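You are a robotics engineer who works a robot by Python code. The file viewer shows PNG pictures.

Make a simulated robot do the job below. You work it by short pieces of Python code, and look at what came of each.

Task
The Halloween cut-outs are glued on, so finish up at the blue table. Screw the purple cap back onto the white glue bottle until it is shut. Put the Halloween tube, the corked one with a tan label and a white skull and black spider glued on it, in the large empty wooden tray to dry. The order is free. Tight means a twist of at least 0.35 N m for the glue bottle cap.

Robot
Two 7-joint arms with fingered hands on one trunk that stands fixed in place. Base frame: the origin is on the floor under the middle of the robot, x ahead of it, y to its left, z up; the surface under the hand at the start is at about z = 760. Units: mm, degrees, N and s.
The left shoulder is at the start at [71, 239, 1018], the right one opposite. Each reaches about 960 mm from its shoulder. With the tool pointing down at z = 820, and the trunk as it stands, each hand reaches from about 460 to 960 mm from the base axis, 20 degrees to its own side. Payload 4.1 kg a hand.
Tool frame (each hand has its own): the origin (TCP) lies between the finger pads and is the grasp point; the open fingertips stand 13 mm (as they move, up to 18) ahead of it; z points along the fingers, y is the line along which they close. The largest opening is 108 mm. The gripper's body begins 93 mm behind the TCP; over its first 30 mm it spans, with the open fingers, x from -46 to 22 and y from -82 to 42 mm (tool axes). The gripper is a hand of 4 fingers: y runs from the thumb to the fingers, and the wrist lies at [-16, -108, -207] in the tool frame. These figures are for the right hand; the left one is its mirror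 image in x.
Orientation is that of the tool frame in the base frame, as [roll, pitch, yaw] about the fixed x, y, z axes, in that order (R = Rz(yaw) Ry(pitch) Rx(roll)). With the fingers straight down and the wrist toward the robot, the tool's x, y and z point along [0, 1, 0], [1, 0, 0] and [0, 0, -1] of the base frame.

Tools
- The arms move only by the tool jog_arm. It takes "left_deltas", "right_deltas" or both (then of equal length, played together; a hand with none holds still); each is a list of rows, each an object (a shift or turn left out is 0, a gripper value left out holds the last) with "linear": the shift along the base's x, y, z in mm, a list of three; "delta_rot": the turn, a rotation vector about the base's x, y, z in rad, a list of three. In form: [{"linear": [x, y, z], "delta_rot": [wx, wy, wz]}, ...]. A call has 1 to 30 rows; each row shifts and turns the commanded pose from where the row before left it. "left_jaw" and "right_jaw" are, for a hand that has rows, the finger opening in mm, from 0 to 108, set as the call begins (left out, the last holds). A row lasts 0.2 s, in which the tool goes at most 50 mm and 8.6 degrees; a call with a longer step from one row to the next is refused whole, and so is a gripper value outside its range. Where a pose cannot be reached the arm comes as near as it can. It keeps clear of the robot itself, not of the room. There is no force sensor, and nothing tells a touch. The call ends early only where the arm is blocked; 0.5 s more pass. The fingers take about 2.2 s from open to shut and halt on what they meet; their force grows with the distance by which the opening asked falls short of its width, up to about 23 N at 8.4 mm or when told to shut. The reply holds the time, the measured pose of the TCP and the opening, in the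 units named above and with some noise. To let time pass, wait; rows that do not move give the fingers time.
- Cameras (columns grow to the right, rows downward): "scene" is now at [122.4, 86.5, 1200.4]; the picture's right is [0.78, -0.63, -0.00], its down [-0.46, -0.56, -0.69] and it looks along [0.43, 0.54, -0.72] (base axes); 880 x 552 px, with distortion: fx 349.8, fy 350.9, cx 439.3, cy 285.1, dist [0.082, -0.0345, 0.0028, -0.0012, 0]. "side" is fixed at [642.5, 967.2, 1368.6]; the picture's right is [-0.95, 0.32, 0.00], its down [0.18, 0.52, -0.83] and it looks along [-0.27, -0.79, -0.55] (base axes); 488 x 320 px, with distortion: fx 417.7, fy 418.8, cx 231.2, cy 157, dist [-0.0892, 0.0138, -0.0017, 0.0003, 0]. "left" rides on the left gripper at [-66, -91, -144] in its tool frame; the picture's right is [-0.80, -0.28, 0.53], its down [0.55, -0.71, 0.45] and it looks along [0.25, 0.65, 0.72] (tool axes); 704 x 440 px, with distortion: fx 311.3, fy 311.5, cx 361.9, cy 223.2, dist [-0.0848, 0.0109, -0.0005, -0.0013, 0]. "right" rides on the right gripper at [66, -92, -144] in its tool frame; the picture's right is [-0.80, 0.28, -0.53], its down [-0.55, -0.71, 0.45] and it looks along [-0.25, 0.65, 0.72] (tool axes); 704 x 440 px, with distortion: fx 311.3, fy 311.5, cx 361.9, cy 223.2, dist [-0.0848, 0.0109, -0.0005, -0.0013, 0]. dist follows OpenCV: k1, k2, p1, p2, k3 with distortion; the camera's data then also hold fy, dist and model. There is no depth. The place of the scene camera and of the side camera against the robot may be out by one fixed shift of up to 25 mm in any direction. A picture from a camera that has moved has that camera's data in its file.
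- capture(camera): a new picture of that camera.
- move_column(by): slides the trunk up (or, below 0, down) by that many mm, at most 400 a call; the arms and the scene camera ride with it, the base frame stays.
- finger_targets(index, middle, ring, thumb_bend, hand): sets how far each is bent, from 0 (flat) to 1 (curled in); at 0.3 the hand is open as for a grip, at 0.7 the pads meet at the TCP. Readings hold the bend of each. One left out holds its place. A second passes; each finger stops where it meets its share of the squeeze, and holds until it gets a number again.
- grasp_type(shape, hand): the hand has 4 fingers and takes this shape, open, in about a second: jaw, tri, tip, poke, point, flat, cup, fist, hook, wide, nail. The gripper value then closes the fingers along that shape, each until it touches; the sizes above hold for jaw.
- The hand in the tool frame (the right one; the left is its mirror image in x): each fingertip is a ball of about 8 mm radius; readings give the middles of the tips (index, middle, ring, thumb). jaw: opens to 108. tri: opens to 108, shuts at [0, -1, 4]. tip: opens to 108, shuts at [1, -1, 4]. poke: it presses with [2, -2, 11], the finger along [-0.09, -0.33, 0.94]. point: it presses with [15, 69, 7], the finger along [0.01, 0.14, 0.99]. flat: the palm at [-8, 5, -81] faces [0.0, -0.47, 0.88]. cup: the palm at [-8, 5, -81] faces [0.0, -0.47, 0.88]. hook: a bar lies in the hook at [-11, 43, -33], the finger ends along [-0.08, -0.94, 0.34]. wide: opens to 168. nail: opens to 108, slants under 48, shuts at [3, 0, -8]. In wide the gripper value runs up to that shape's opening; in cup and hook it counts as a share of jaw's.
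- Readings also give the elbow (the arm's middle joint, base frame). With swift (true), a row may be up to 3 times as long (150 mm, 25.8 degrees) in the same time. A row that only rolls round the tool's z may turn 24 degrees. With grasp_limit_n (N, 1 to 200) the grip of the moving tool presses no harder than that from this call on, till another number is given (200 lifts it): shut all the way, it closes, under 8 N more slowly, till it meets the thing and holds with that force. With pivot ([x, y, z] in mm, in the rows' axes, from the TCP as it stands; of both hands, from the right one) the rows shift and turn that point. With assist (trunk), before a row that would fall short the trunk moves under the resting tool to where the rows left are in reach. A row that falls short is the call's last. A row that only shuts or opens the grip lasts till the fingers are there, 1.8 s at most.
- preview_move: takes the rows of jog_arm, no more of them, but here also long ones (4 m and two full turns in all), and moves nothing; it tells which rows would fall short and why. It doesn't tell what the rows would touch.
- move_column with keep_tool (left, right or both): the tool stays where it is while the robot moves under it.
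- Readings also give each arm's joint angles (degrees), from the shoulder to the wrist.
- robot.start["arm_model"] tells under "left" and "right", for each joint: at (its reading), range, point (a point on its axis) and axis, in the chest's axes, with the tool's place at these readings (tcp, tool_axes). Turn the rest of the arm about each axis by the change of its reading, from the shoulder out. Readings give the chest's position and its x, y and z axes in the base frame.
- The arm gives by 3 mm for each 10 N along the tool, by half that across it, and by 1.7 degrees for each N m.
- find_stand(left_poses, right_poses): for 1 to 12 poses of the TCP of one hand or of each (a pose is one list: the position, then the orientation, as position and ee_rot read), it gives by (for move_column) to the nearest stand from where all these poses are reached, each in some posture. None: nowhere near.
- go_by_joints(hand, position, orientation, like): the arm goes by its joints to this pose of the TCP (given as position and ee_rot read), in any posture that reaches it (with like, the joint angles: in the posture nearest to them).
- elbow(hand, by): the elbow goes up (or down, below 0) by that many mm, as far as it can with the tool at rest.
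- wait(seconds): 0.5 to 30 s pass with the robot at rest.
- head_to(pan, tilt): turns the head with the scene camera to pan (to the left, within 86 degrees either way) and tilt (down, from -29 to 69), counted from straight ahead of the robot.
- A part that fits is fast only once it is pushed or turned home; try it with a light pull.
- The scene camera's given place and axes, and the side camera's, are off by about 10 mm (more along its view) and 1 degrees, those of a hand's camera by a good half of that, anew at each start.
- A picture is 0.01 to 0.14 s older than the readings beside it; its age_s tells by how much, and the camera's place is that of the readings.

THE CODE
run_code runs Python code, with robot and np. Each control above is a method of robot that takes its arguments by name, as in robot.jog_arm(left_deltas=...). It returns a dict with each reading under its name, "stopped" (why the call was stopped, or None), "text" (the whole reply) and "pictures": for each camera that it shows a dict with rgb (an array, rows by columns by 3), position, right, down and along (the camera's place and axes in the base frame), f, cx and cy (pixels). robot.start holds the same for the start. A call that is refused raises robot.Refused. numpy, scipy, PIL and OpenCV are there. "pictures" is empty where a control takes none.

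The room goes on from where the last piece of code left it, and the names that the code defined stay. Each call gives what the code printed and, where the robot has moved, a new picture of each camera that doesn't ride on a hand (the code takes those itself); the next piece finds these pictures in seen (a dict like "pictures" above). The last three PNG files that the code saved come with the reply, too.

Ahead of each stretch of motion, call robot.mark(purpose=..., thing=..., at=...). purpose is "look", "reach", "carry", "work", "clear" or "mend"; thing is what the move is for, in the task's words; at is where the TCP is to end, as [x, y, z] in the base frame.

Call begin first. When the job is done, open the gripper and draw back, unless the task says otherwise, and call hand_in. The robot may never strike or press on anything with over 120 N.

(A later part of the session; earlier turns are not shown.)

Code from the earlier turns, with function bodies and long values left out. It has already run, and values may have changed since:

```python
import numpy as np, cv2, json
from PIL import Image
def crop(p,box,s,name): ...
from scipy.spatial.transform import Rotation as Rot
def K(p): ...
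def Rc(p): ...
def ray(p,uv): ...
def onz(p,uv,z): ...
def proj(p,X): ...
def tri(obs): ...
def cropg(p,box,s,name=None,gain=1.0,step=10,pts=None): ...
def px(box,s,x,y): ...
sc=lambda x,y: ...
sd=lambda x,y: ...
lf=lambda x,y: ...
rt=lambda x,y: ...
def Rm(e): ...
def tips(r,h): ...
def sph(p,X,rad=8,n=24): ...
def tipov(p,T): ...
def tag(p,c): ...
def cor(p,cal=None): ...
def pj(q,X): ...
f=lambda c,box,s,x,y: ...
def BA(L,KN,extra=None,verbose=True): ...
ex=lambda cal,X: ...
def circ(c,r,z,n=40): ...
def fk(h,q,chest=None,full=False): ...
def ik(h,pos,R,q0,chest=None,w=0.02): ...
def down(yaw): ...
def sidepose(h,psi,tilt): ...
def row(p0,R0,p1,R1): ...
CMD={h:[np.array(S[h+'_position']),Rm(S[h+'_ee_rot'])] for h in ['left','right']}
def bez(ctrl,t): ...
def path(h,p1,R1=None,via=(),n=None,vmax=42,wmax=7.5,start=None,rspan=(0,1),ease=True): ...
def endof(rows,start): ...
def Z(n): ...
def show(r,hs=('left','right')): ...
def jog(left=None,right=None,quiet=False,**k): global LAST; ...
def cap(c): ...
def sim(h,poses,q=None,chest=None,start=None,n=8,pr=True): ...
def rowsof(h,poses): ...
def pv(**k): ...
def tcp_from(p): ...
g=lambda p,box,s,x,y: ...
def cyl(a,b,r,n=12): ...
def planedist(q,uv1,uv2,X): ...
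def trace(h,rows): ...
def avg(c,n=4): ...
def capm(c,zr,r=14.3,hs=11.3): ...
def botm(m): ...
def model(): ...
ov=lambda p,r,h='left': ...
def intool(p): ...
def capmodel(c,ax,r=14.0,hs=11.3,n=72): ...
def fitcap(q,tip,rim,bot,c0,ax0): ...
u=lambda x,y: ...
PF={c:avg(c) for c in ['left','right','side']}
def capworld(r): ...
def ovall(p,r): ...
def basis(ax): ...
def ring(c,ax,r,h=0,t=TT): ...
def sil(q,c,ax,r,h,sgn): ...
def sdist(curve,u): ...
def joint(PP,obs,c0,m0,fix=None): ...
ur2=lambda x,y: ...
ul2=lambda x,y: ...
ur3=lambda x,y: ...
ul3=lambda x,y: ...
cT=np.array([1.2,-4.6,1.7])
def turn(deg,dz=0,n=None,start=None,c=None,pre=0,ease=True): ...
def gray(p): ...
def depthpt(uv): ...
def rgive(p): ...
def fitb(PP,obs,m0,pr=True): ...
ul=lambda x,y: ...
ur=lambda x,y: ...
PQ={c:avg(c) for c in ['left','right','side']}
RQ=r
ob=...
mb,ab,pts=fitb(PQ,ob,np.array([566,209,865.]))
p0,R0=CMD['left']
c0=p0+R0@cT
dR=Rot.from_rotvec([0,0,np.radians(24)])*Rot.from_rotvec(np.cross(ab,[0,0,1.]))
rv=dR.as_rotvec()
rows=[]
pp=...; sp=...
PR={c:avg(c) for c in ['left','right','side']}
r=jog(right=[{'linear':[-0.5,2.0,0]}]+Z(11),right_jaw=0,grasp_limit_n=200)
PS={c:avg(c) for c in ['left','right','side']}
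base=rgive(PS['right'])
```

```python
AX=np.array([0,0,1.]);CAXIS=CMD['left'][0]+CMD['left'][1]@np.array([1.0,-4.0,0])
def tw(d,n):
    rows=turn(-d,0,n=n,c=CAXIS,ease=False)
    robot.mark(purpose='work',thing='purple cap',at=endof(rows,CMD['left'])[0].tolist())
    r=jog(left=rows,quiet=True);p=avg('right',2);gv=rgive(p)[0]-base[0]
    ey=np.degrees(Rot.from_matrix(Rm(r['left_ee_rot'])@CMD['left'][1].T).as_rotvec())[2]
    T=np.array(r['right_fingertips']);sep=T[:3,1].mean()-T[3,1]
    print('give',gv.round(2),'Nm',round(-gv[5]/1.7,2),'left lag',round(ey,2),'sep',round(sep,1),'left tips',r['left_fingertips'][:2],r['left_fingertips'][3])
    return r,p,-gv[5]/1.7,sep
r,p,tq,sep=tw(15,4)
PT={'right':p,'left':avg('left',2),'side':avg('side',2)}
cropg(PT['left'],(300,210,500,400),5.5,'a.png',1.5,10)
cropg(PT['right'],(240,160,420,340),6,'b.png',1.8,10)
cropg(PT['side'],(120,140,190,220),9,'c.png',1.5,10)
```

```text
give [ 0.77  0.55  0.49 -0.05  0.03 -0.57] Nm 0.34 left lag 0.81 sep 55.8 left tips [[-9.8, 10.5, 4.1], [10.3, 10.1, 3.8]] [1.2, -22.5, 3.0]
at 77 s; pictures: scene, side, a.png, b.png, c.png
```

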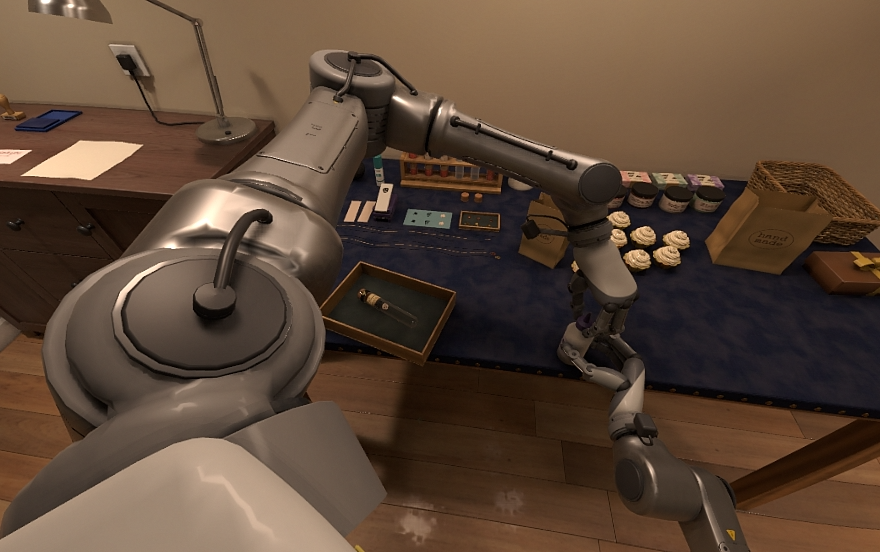

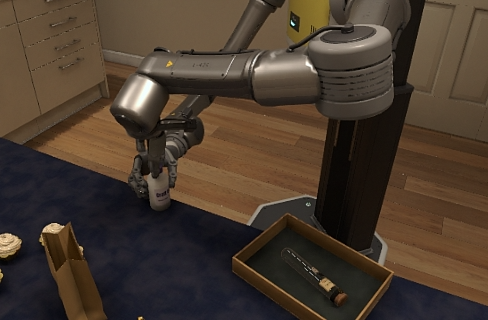

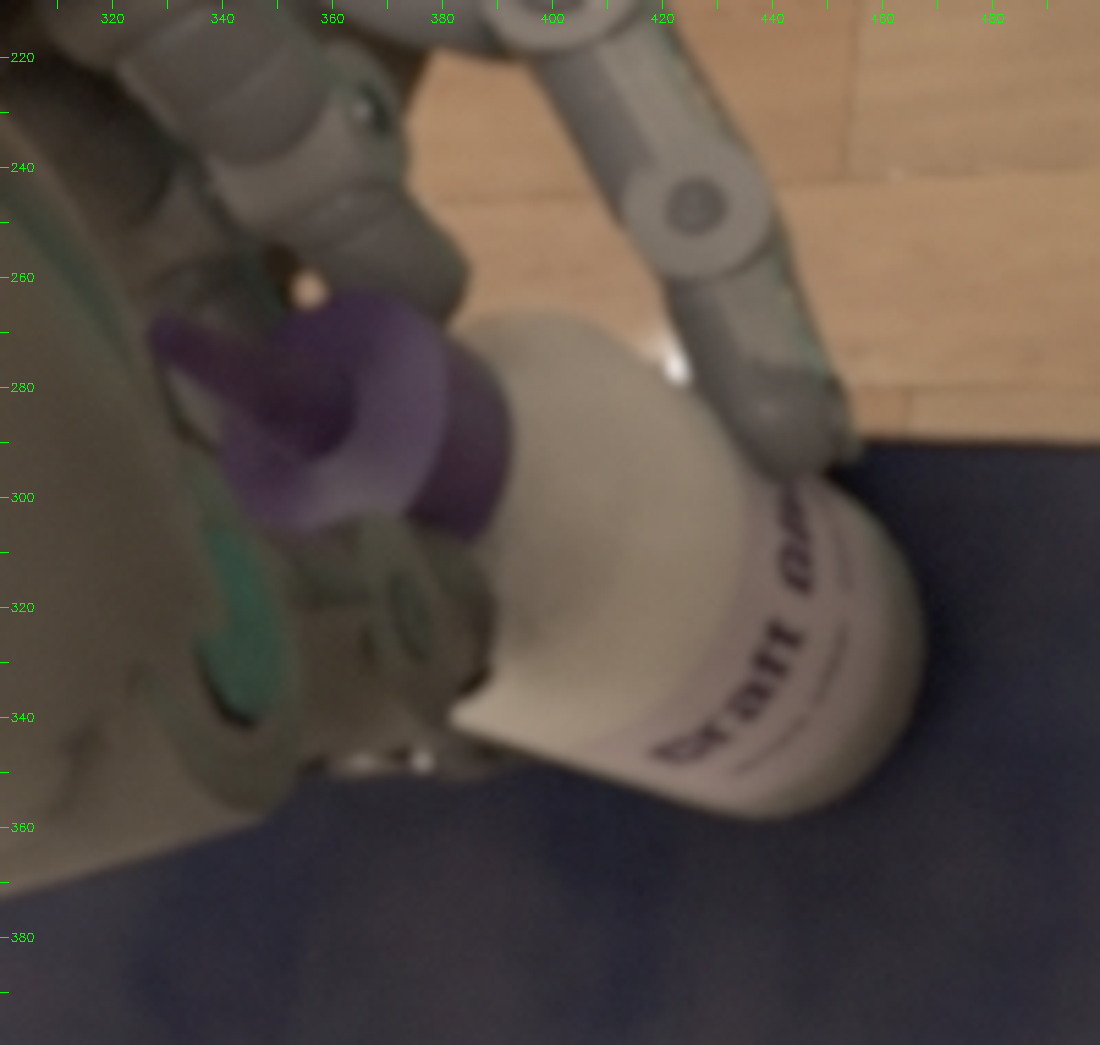

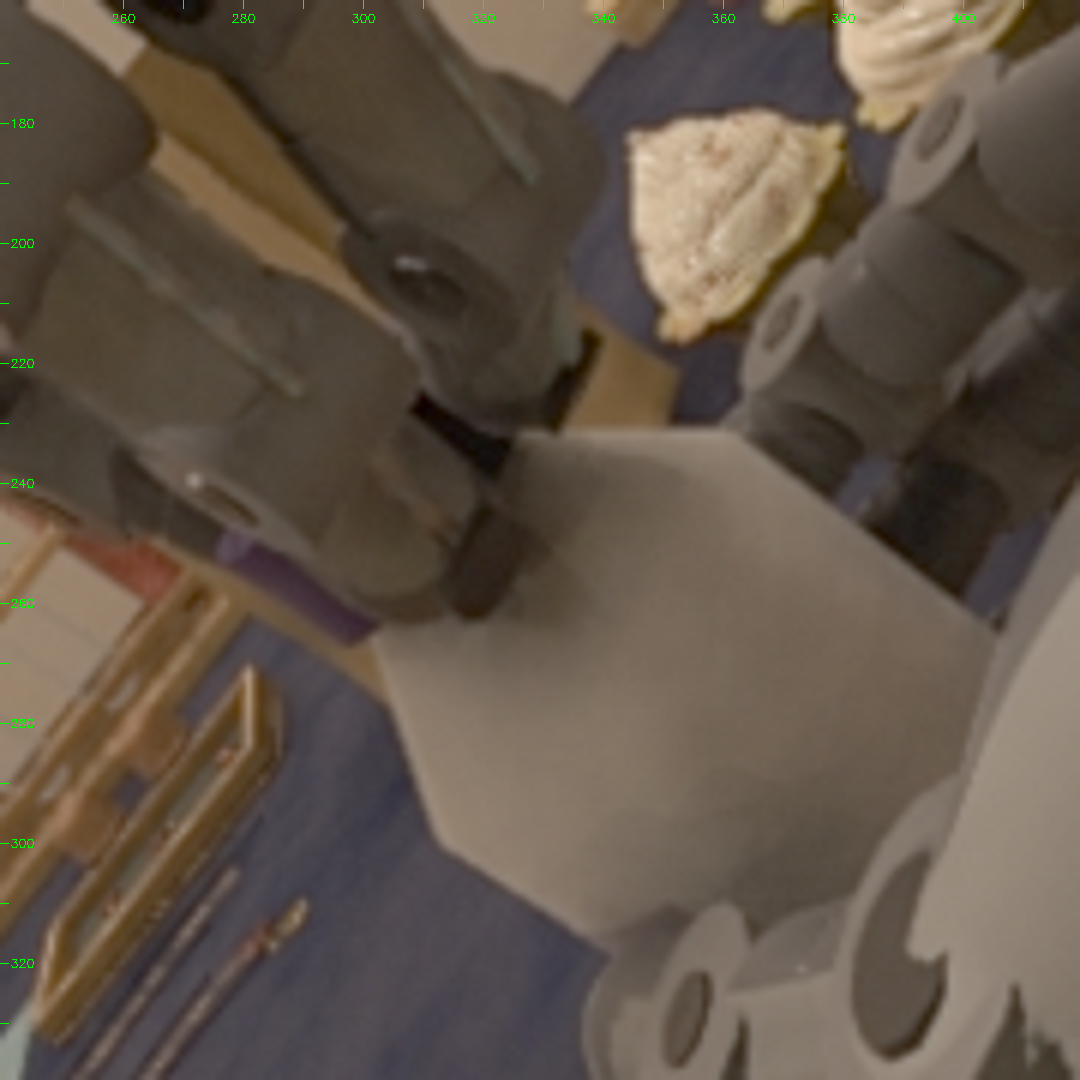

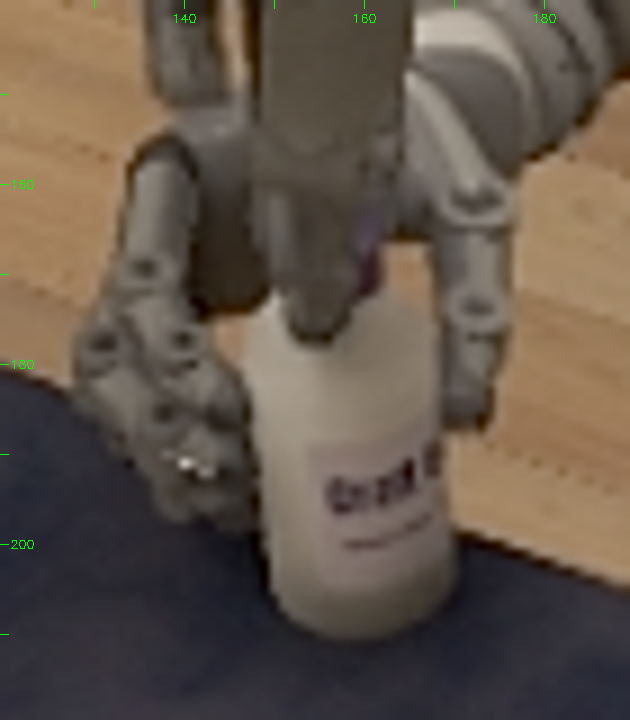

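```python
prev=tq
for k in range(3):
    r,p,tq,sep=tw(8,3)
    if tq>0.47 or sep<53 or tq<prev+0.015: break
    prev=tq
PU={'right':p,'left':avg('left',2),'side':avg('side',2)};show(r)
cropg(PU['left'],(300,210,500,400),5.5,'a.png',1.5,10)
cropg(PU['right'],(240,160,420,340),6,'b.png',1.8,10)
cropg(PU['side'],(120,140,190,220),9,'c.png',1.5,10)
```

```text
give [ 0.63  1.01  0.2   0.   -0.04 -0.37] Nm 0.22 left lag 0.8 sep 55.4 left tips [[-9.9, 12.2, 5.5], [10.7, 8.5, 3.4]] [0.8, -22.1, 2.3]
clock 78.2 stopped None chest [4.5, 2.1, 1168.1]
left [565.8, 213.5, 863.7] [177.6, -2.9, -19.2] w 13.9 err [ 1.7 -0.5 -2.5] [-0.78 -0.08  0.8 ] 
   tips [[-9.9, 12.2, 5.5], [10.7, 8.5, 3.4], [27.0, -4.5, -69.9], [0.8, -22.1, 2.3]] bend [0.66, 0.7, 1.0, 0.58] 
   q [68.8, 66.7, -74.7, 105.0, 123.4, -58.2, -71.8] elbow [347.6, 521.1, 1175.7]
right [567.5, 216.8, 815.8] [-178.9, -85.2, 86.6] w 34.0 err [0.4 0.8 0.8] [ 0.2   0.08 -0.3 ] 
   tips [[9.5, 24.2, 3.3], [-8.9, 24.0, 4.1], [-28.1, 24.7, 1.0], [-2.5, -31.1, 3.6]] bend [0.58, 0.57, 0.58, 0.55] 
   q [27.3, 10.7, -47.3, 78.7, -137.7, 2.5, -108.2] elbow [270.5, -274.0, 838.9]
at 78 s; pictures: scene, side, a.png, b.png, c.png
```

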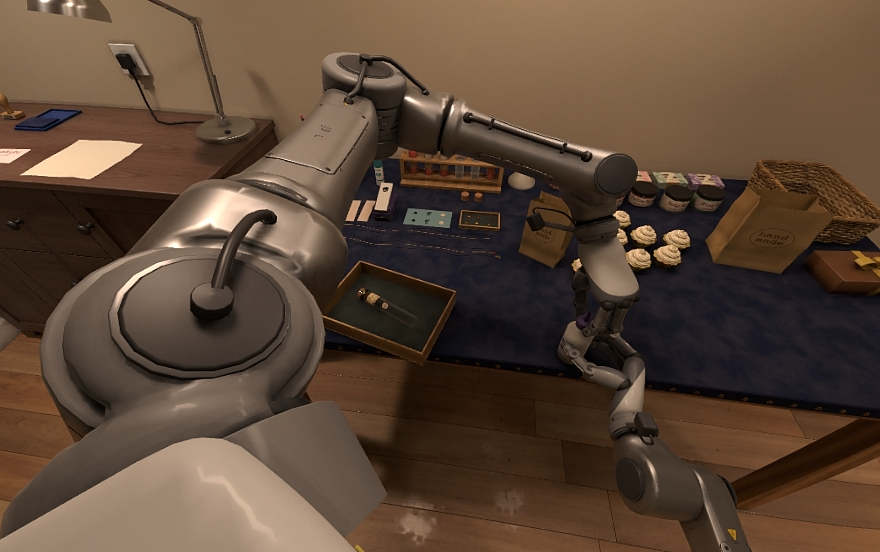

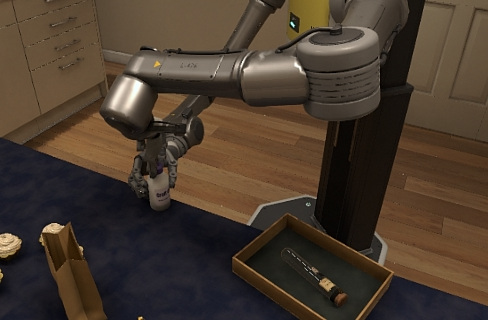

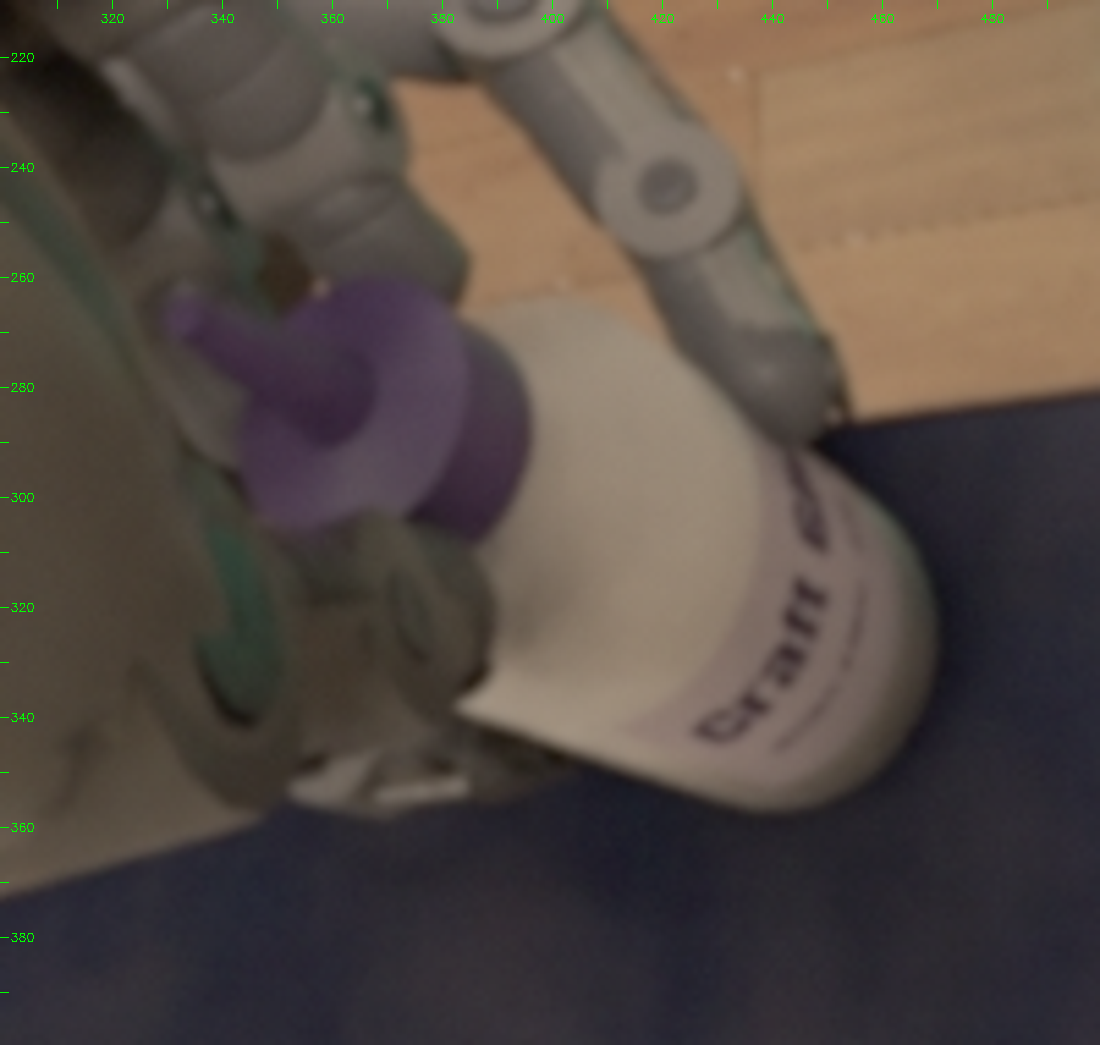

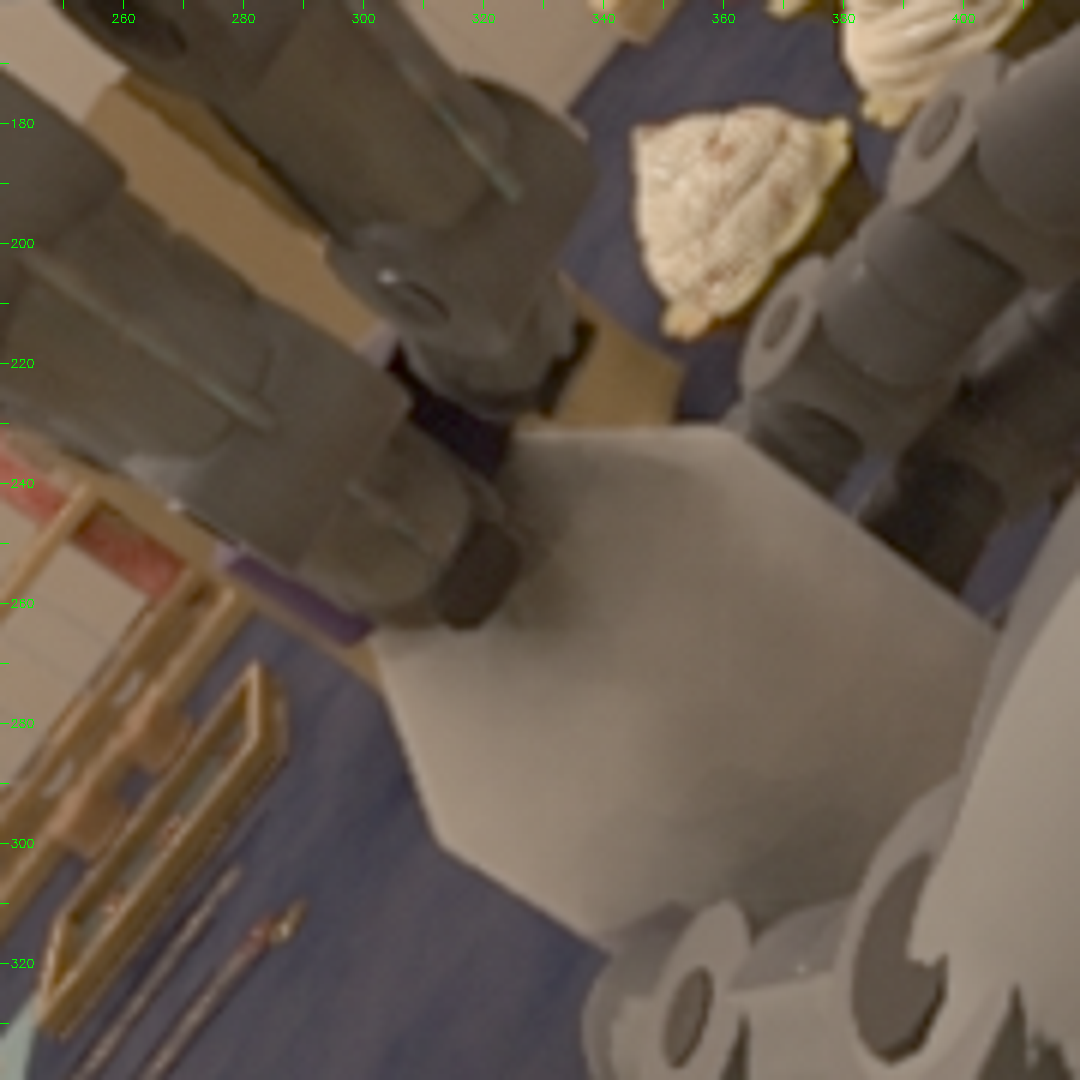

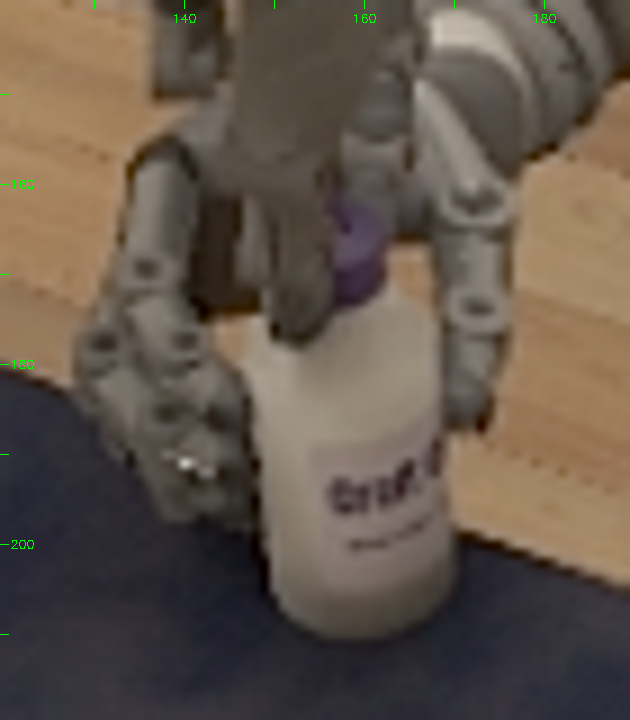

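```python
print('free baseline',rgive(PF['right']))
xt=CMD['left'][1][:,0].copy();xt[2]=0
robot.mark(purpose='mend',thing='purple cap',at=(CMD['left'][0]-2.5*xt).tolist())
r=jog(left=Z(2)+[{'linear':(-2.5*xt+[0,0,1.0]).tolist()}],left_jaw=38);show(r,['right'])
PV={c:avg(c) for c in ['left','right']};RV=r;print(rgive(PV['right']))
a=cropg(PS['left'],(315,245,415,335),7,None,1.7,10);b=cropg(PV['left'],(315,245,415,335),7,None,1.7,10);Image.fromarray(np.hstack([a,b])).save('a.png')
cropg(PV['right'],(240,160,420,340),6,'b.png',1.8,10)
```

```text
free baseline (array([ 0.72,  1.11, -1.02, -0.05,  0.04,  0.02]), 0.11)
clock 80.3 stopped None chest [4.4, 2.1, 1168.1]
left [562.5, 215.2, 866.9] [177.8, -3.0, -19.5] w 38.5 err [ 0.7  0.4 -0.3] [-0.63 -0.24  0.51] 
   tips [[-9.5, 27.1, 3.7], [10.6, 26.6, 4.8], [27.0, -8.2, -59.7], [2.3, -26.6, 2.2]] bend [0.56, 0.55, 0.95, 0.56] 
   q [68.8, 67.1, -74.7, 105.8, 123.3, -58.1, -71.7] elbow [345.8, 520.3, 1178.5]
clock 80.3 stopped None chest [4.4, 2.1, 1168.1]
right [566.0, 217.1, 817.7] [-176.4, -85.2, 84.4] w 34.0 err [-1.1  1.1  2.7] [ 0.22  0.29 -0.01] 
   tips [[9.5, 24.2, 3.3], [-8.9, 24.0, 4.1], [-28.1, 24.7, 1.0], [-3.2, -30.1, 2.8]] bend [0.58, 0.57, 0.57, 0.55] 
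   q [27.7, 11.1, -47.9, 78.6, -137.4, 2.2, -107.8] elbow [276.6, -275.2, 840.9]
(array([-0.06,  1.84, -0.89, -0.09,  0.07, -0.08]), 0.15)
at 80 s; pictures: scene, side, a.png, b.png
```

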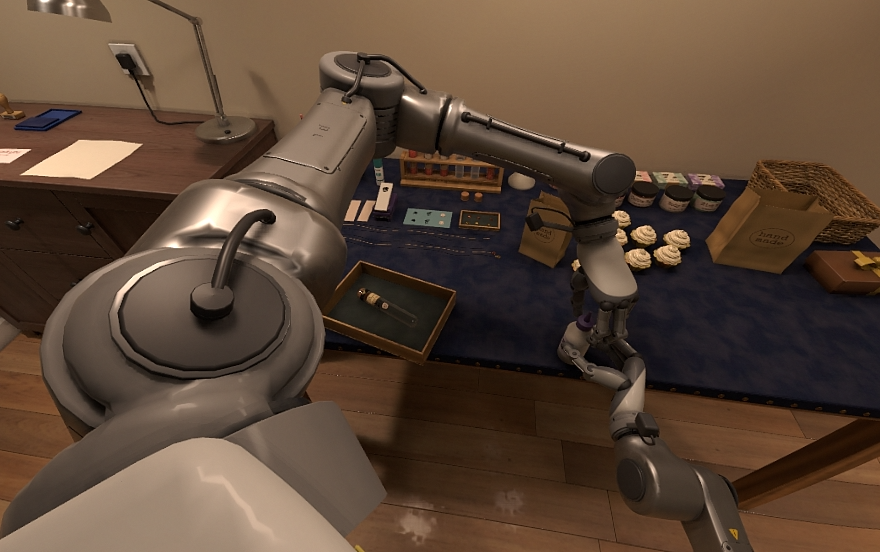

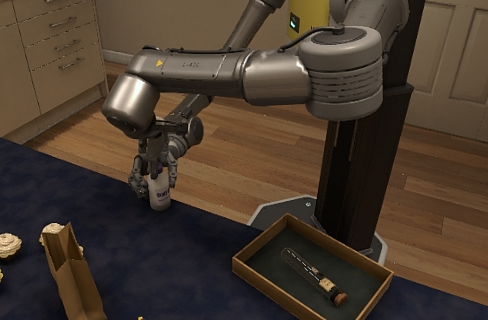

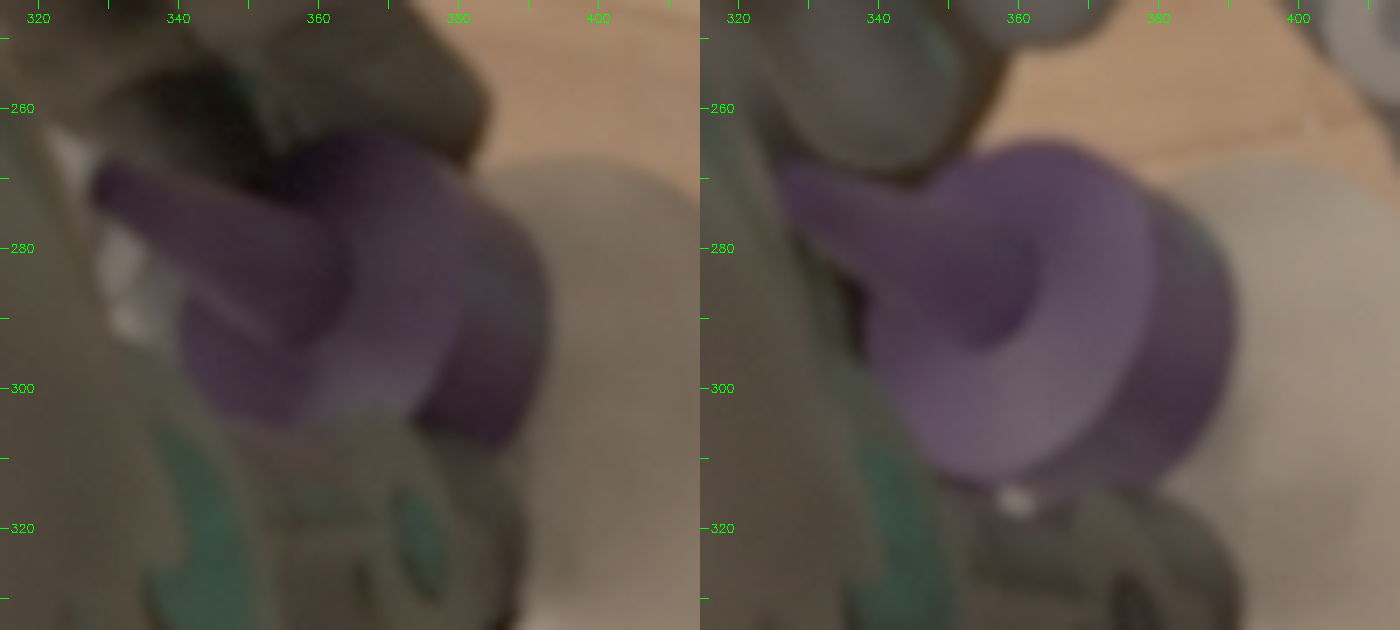

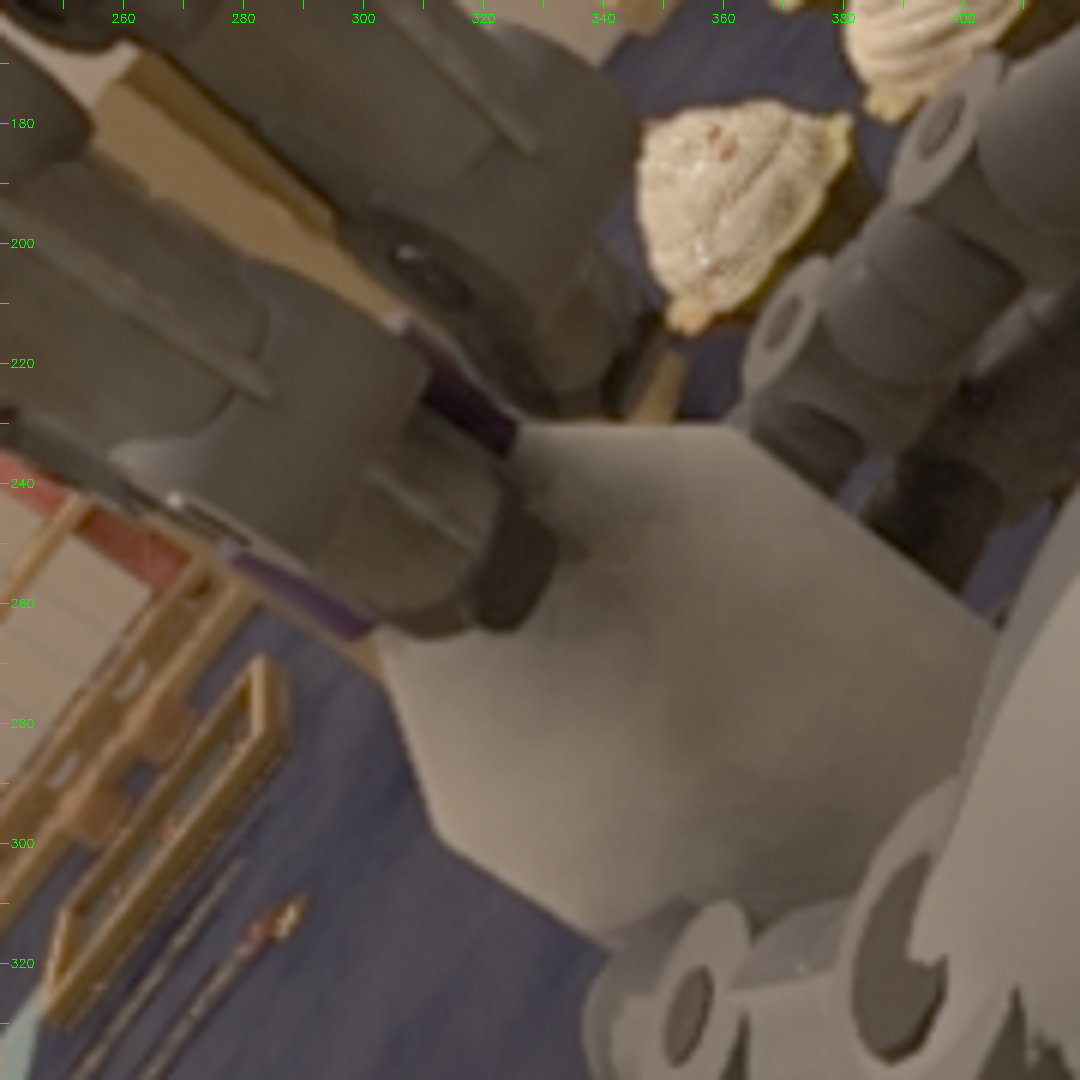

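```python
robot.mark(purpose='work',thing='purple cap',at=CMD['left'][0].tolist())
r=jog(left=[{'linear':(-0.7*xt).tolist()}]+Z(11),left_jaw=0,grasp_limit_n=200)
PW={c:avg(c,2) for c in ['left','right']};print(rgive(PW['right'])[0]-base[0])
CAXIS=CMD['left'][0]+CMD['left'][1]@np.array([3.0,-4.2,0])
r,p,tq,sep=tw(11,3);prev=tq;log=[tq];shots=[PW['left'],avg('left',2)]
for k in range(4):
    if tq>0.48 or sep<53: break
    r,p,tq,sep=tw(4.5,2);log.append(tq);shots.append(avg('left',2))
    if tq<prev+0.012: break
    prev=tq
PX={'right':p,'left':shots[-1],'side':avg('side',2)};show(r)
Image.fromarray(np.hstack([cropg(s_,(315,245,480,375),3.5,None,1.7,20) for s_ in (shots[0],shots[1],shots[-1])])).save('a.png')
cropg(PX['right'],(240,160,420,340),6,'b.png',1.8,10)
cropg(PX['side'],(120,140,190,220),9,'c.png',1.5,10)
```

```text
clock 84.0 stopped None chest [4.5, 2.1, 1168.1]
left [560.7, 216.4, 865.2] [177.7, -2.8, -19.5] w 15.4 err [-0.4  1.3 -2. ] [-0.65 -0.01  0.51] 
   tips [[-10.2, 10.4, 3.6], [8.7, 12.9, 5.1], [27.9, -4.1, -71.4], [1.1, -22.6, 2.8]] bend [0.68, 0.66, 1.0, 0.58] 
   q [68.7, 67.2, -74.7, 106.0, 123.2, -58.0, -71.6] elbow [343.5, 520.2, 1174.1]
[ 0.19  0.2  -0.16  0.04  0.04 -0.02]
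give [ 0.44  0.62 -0.15  0.03 -0.02 -0.26] Nm 0.15 left lag 0.41 sep 55.2 left tips [[-10.2, 10.4, 3.6], [8.1, 11.6, 3.6]] [1.1, -22.6, 2.8]
give [ 0.66  0.05 -0.26  0.03  0.03 -0.35] Nm 0.21 left lag 0.52 sep 53.8 left tips [[-9.6, 11.1, 3.7], [10.7, 12.1, 3.8]] [1.1, -22.1, 2.6]
give [ 0.67  0.24  0.05  0.01  0.04 -0.48] Nm 0.28 left lag 0.62 sep 55.7 left tips [[-9.6, 11.1, 3.7], [11.6, 11.2, 4.0]] [1.1, -22.1, 2.6]
give [ 0.86 -0.18 -0.24  0.04  0.01 -0.63] Nm 0.37 left lag 1.21 sep 55.7 left tips [[-9.6, 11.1, 3.7], [11.6, 11.2, 4.0]] [1.1, -22.1, 2.6]
give [ 1.19 -0.05 -0.37  0.07 -0.08 -0.66] Nm 0.39 left lag 1.11 sep 55.9 left tips [[-9.6, 11.1, 3.7], [11.6, 11.2, 4.0]] [0.8, -22.0, 2.8]
clock 89.6 stopped None chest [4.7, 2.0, 1168.2]
left [560.0, 216.2, 865.9] [177.8, -2.9, -47.9] w 14.6 err [-0.3 -1.3 -1.3] [-0.59  0.16  1.11] 
   tips [[-9.6, 11.1, 3.7], [11.6, 11.2, 4.0], [27.9, -4.1, -71.4], [0.8, -22.0, 2.8]] bend [0.67, 0.67, 1.0, 0.58] 
   q [70.3, 59.4, -72.7, 96.2, 126.3, -79.4, -94.7] elbow [381.5, 485.0, 1160.4]
right [567.1, 214.4, 817.2] [-178.2, -85.0, 85.6] w 34.0 err [ 0.  -1.6  2.2] [ 0.01  0.16 -0.61] 
   tips [[9.3, 24.0, 3.2], [-10.0, 24.9, 4.6], [-27.3, 25.2, 0.3], [-2.9, -31.2, 3.4]] bend [0.58, 0.58, 0.58, 0.55] 
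   q [26.8, 10.5, -46.8, 78.8, -137.9, 2.7, -108.6] elbow [268.3, -270.4, 839.7]
at 90 s; pictures: scene, side, a.png, b.png, c.png
```

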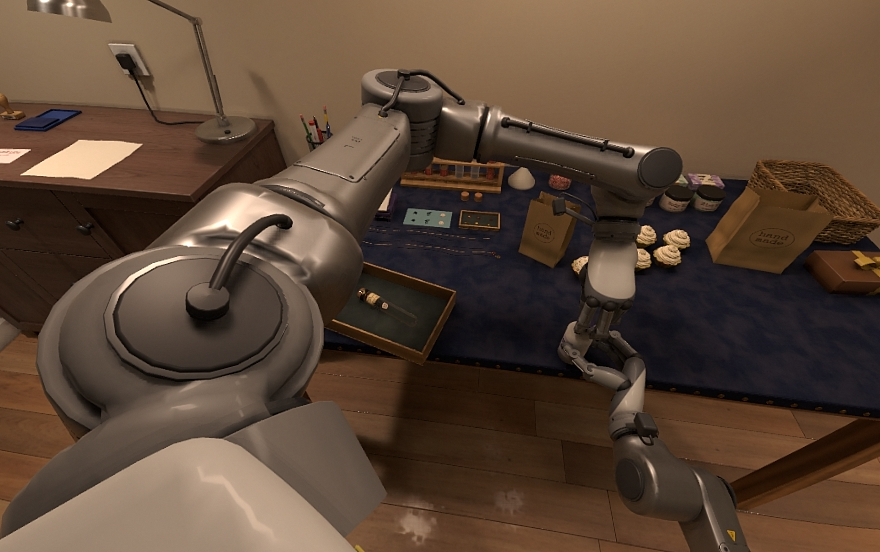

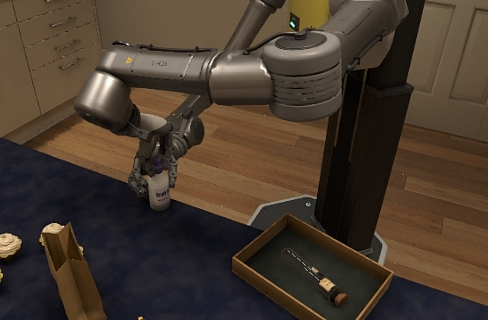

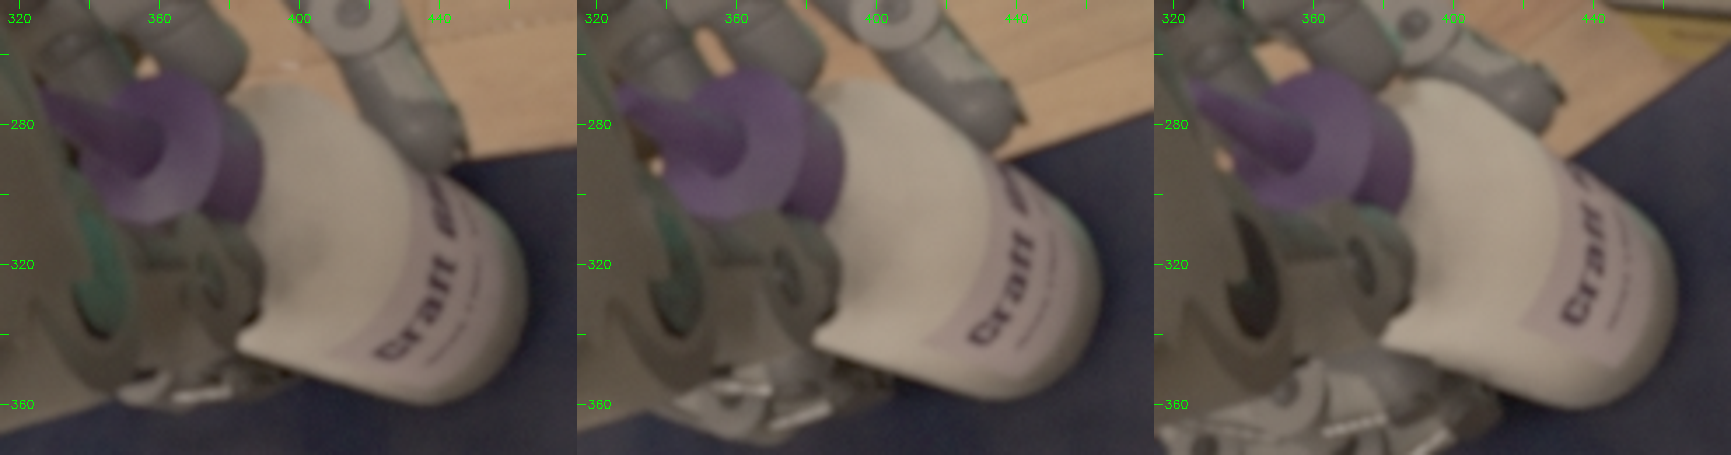

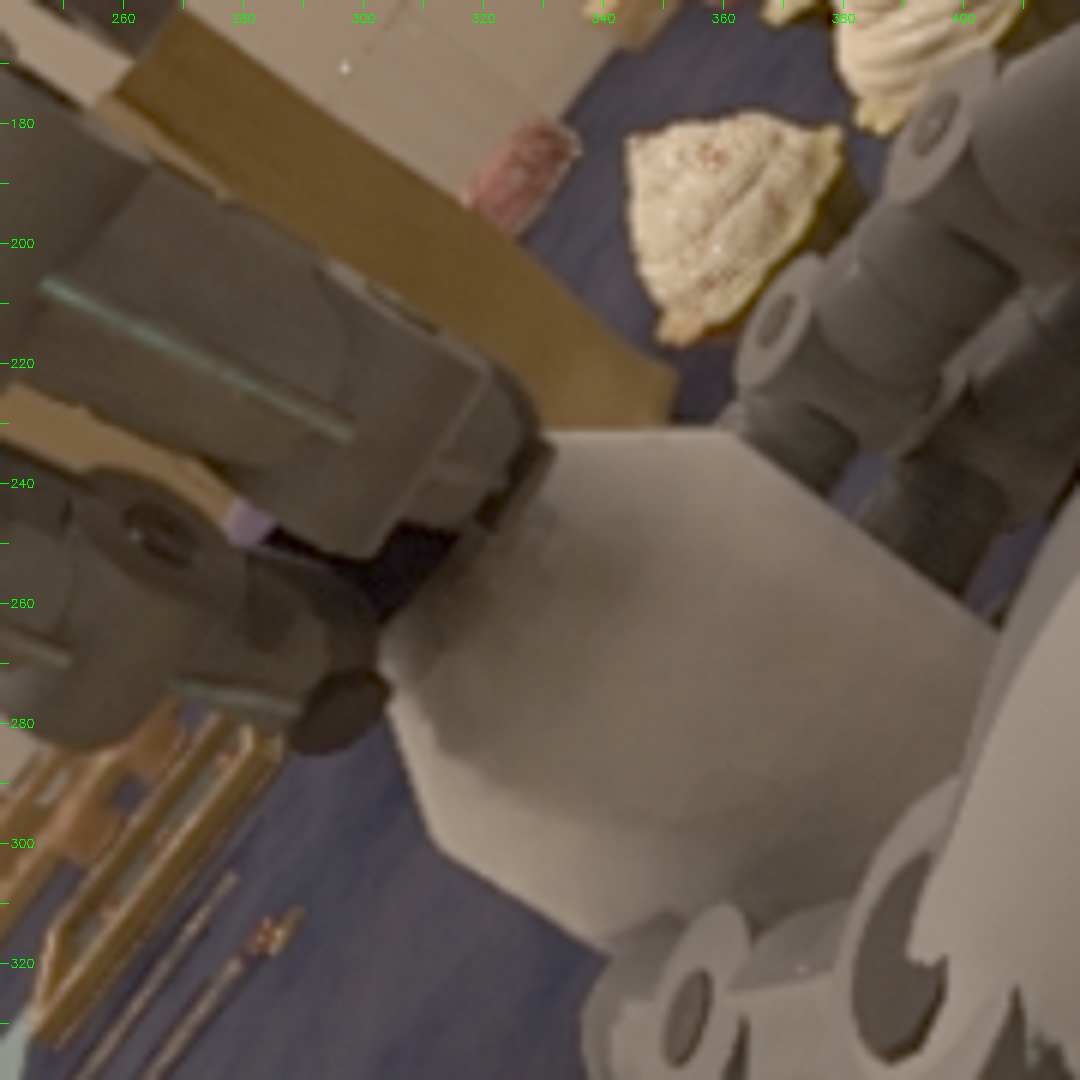

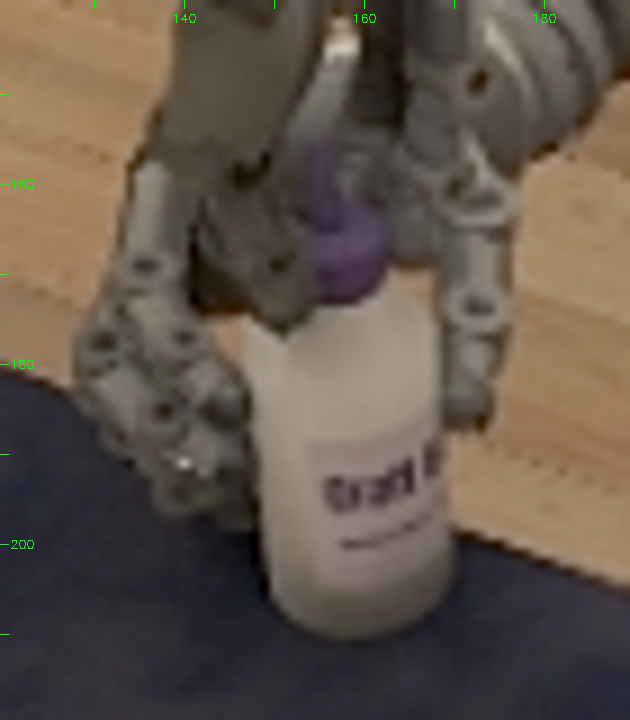

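```python
prev=tq
for k in range(3):
    r,p,tq,sep=tw(6,2);log.append(tq)
    if tq<prev+0.012 or tq>0.46 or sep<53: break
    prev=tq
PY={'right':p,'left':avg('left',2),'side':avg('side',2)};show(r)
Image.fromarray(np.hstack([cropg(s_,(315,245,480,375),4.5,None,1.7,20) for s_ in (PX['left'],PY['left'])])).save('a.png')
cropg(PY['right'],(240,160,420,340),6,'b.png',1.8,10)
```

```text
give [ 1.43 -0.04 -0.47  0.11 -0.03 -0.72] Nm 0.42 left lag 0.8 sep 55.0 left tips [[-9.3, 9.4, 3.3], [8.9, 12.5, 4.9]] [0.8, -22.0, 2.8]
give [ 1.06 -0.56  0.11  0.15  0.1  -0.56] Nm 0.33 left lag 0.82 sep 56.0 left tips [[-7.2, 9.0, 4.0], [10.0, 12.5, 5.0]] [0.8, -22.0, 2.8]
clock 91.4 stopped None chest [4.4, 1.7, 1168.3]
left [558.0, 219.2, 864.5] [177.9, -2.8, -60.2] w 14.9 err [-2.3  0.6 -2.7] [-0.41  0.24  0.82] 
   tips [[-7.2, 9.0, 4.0], [10.0, 12.5, 5.0], [27.9, -4.1, -71.4], [0.8, -22.0, 2.8]] bend [0.7, 0.65, 1.0, 0.57] 
   q [72.4, 56.3, -74.4, 93.3, 126.2, -86.6, -104.1] elbow [393.7, 467.8, 1161.6]
right [567.2, 214.1, 817.4] [-176.8, -85.2, 84.3] w 34.1 err [ 0.1 -1.9  2.4] [ 0.22  0.26 -0.51] 
   tips [[9.2, 24.7, 3.6], [-8.6, 25.8, 4.0], [-28.1, 26.1, 0.1], [-2.5, -30.5, 2.8]] bend [0.57, 0.57, 0.57, 0.55] 
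   q [27.2, 10.9, -46.8, 79.5, -142.8, 3.4, -102.9] elbow [271.9, -272.6, 840.0]
at 91 s; pictures: scene, side, a.png, b.png
```

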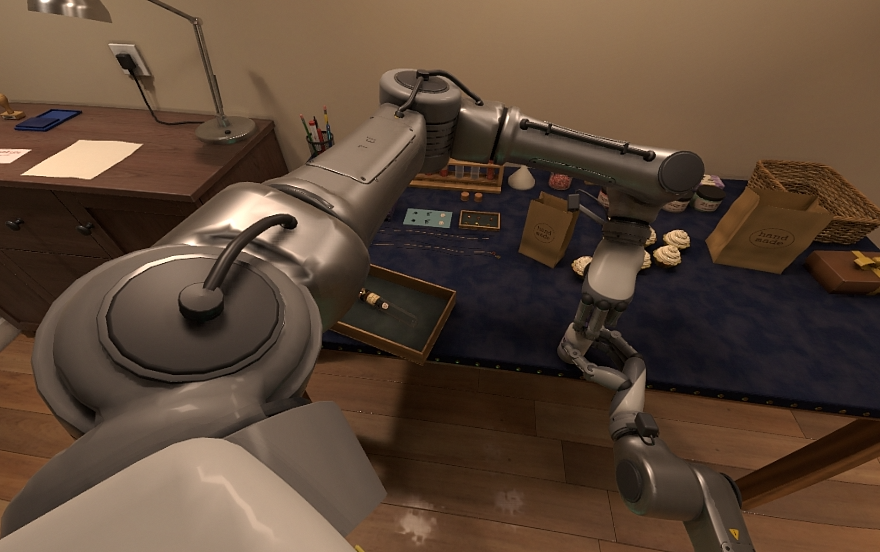

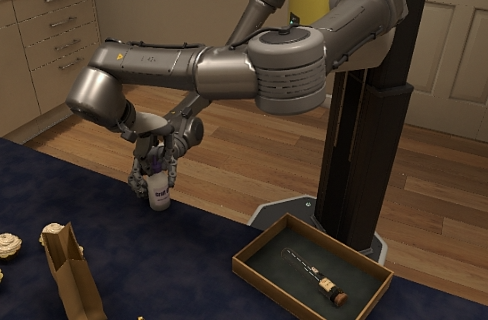

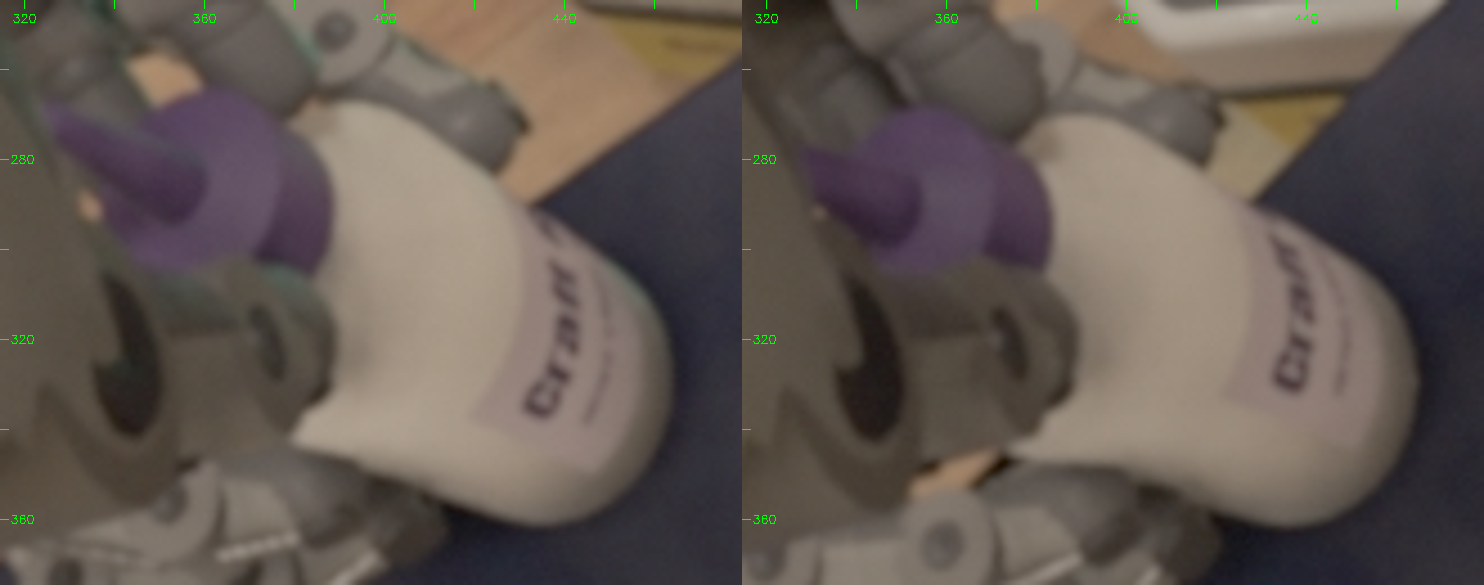

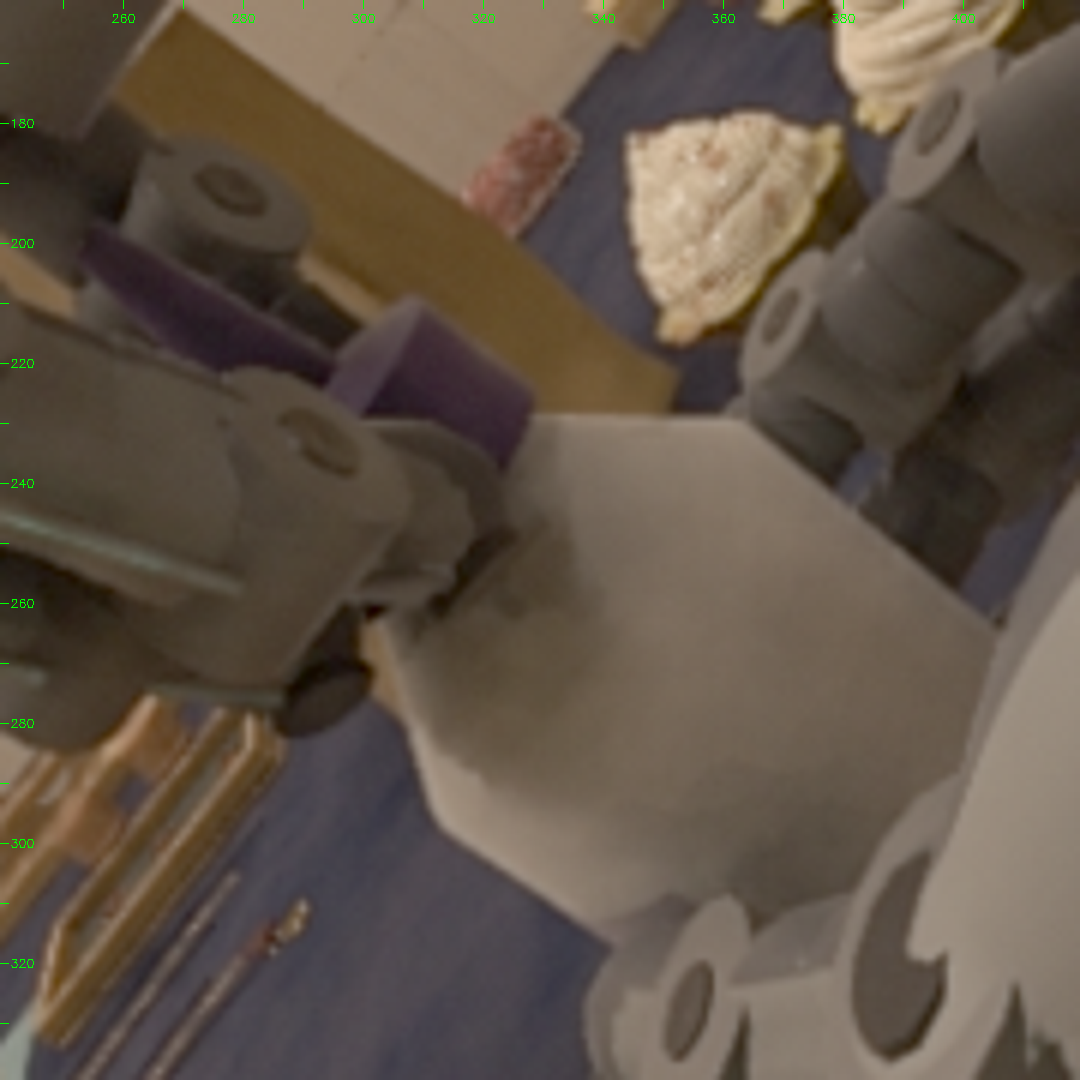

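```python
l1=Z(3)+path('left',CMD['left'][0]+[0,0,120],None,n=6)
t=pv(left_deltas=l1)['text']
robot.mark(purpose='clear',thing='purple cap',at=(CMD['left'][0]+[0,0,120]).tolist())
r=jog(left=l1,left_jaw=50)
PZ={'right':avg('right')};print(rgive(PZ['right'])[0]-base[0])
cropg(PZ['right'],(240,160,420,340),6,'a.png',1.8,10)
r1=Z(5)+path('right',CMD['right'][0]+[-12,-150,25],None,via=[CMD['right'][0]+[0,-70,3]],n=7)
t=pv(right_deltas=r1)['text']
if t.startswith('every'):
    robot.mark(purpose='clear',thing='glue bottle',at=(CMD['right'][0]+[-12,-150,25]).tolist())
    r=jog(right=r1,right_jaw=90)
PE2={c:avg(c) for c in ['left','right','side','scene']}
cropg(PE2['right'],(180,210,380,410),5,'b.png',1.8,10)
a=cropg(PE2['side'],(120,130,410,320),3.5,None,1.5,20);Image.fromarray(a).save('c.png')
```

```text
every row is in reach
clock 95.7 stopped None chest [4.4, 0.8, 1171.3]
left [560.4, 218.1, 984.3] [177.8, -2.8, -60.7] w 50.5 err [ 0.1 -0.5 -2.9] [-0.45  0.33  0.31] 
   tips [[-8.5, 31.8, 4.0], [9.8, 32.8, 3.4], [26.8, -8.0, -60.0], [2.4, -32.9, 2.9]] bend [0.52, 0.51, 0.95, 0.51] 
   q [79.8, 60.2, -68.6, 94.9, 133.6, -94.9, -98.2] elbow [389.5, 475.9, 1218.1]
[ 0.07  0.28 -0.24  0.01  0.02 -0.06]
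every row is in reach
clock 100.1 stopped None chest [5.6, 1.0, 1171.4]
right [554.4, 63.4, 842.0] [-178.2, -85.0, 86.2] w 90.7 err [-0.7 -2.6  2. ] [ 0.01  0.16 -0.01] 
   tips [[8.6, 52.6, 3.2], [-10.4, 52.4, 4.5], [-27.5, 52.2, 0.0], [-5.9, -53.0, 2.6]] bend [0.37, 0.37, 0.37, 0.37] 
   q [26.2, 34.6, -50.6, 95.5, -133.7, -0.6, -97.2] elbow [259.2, -423.3, 892.2]
at 100 s; pictures: scene, side, a.png, b.png, c.png
```

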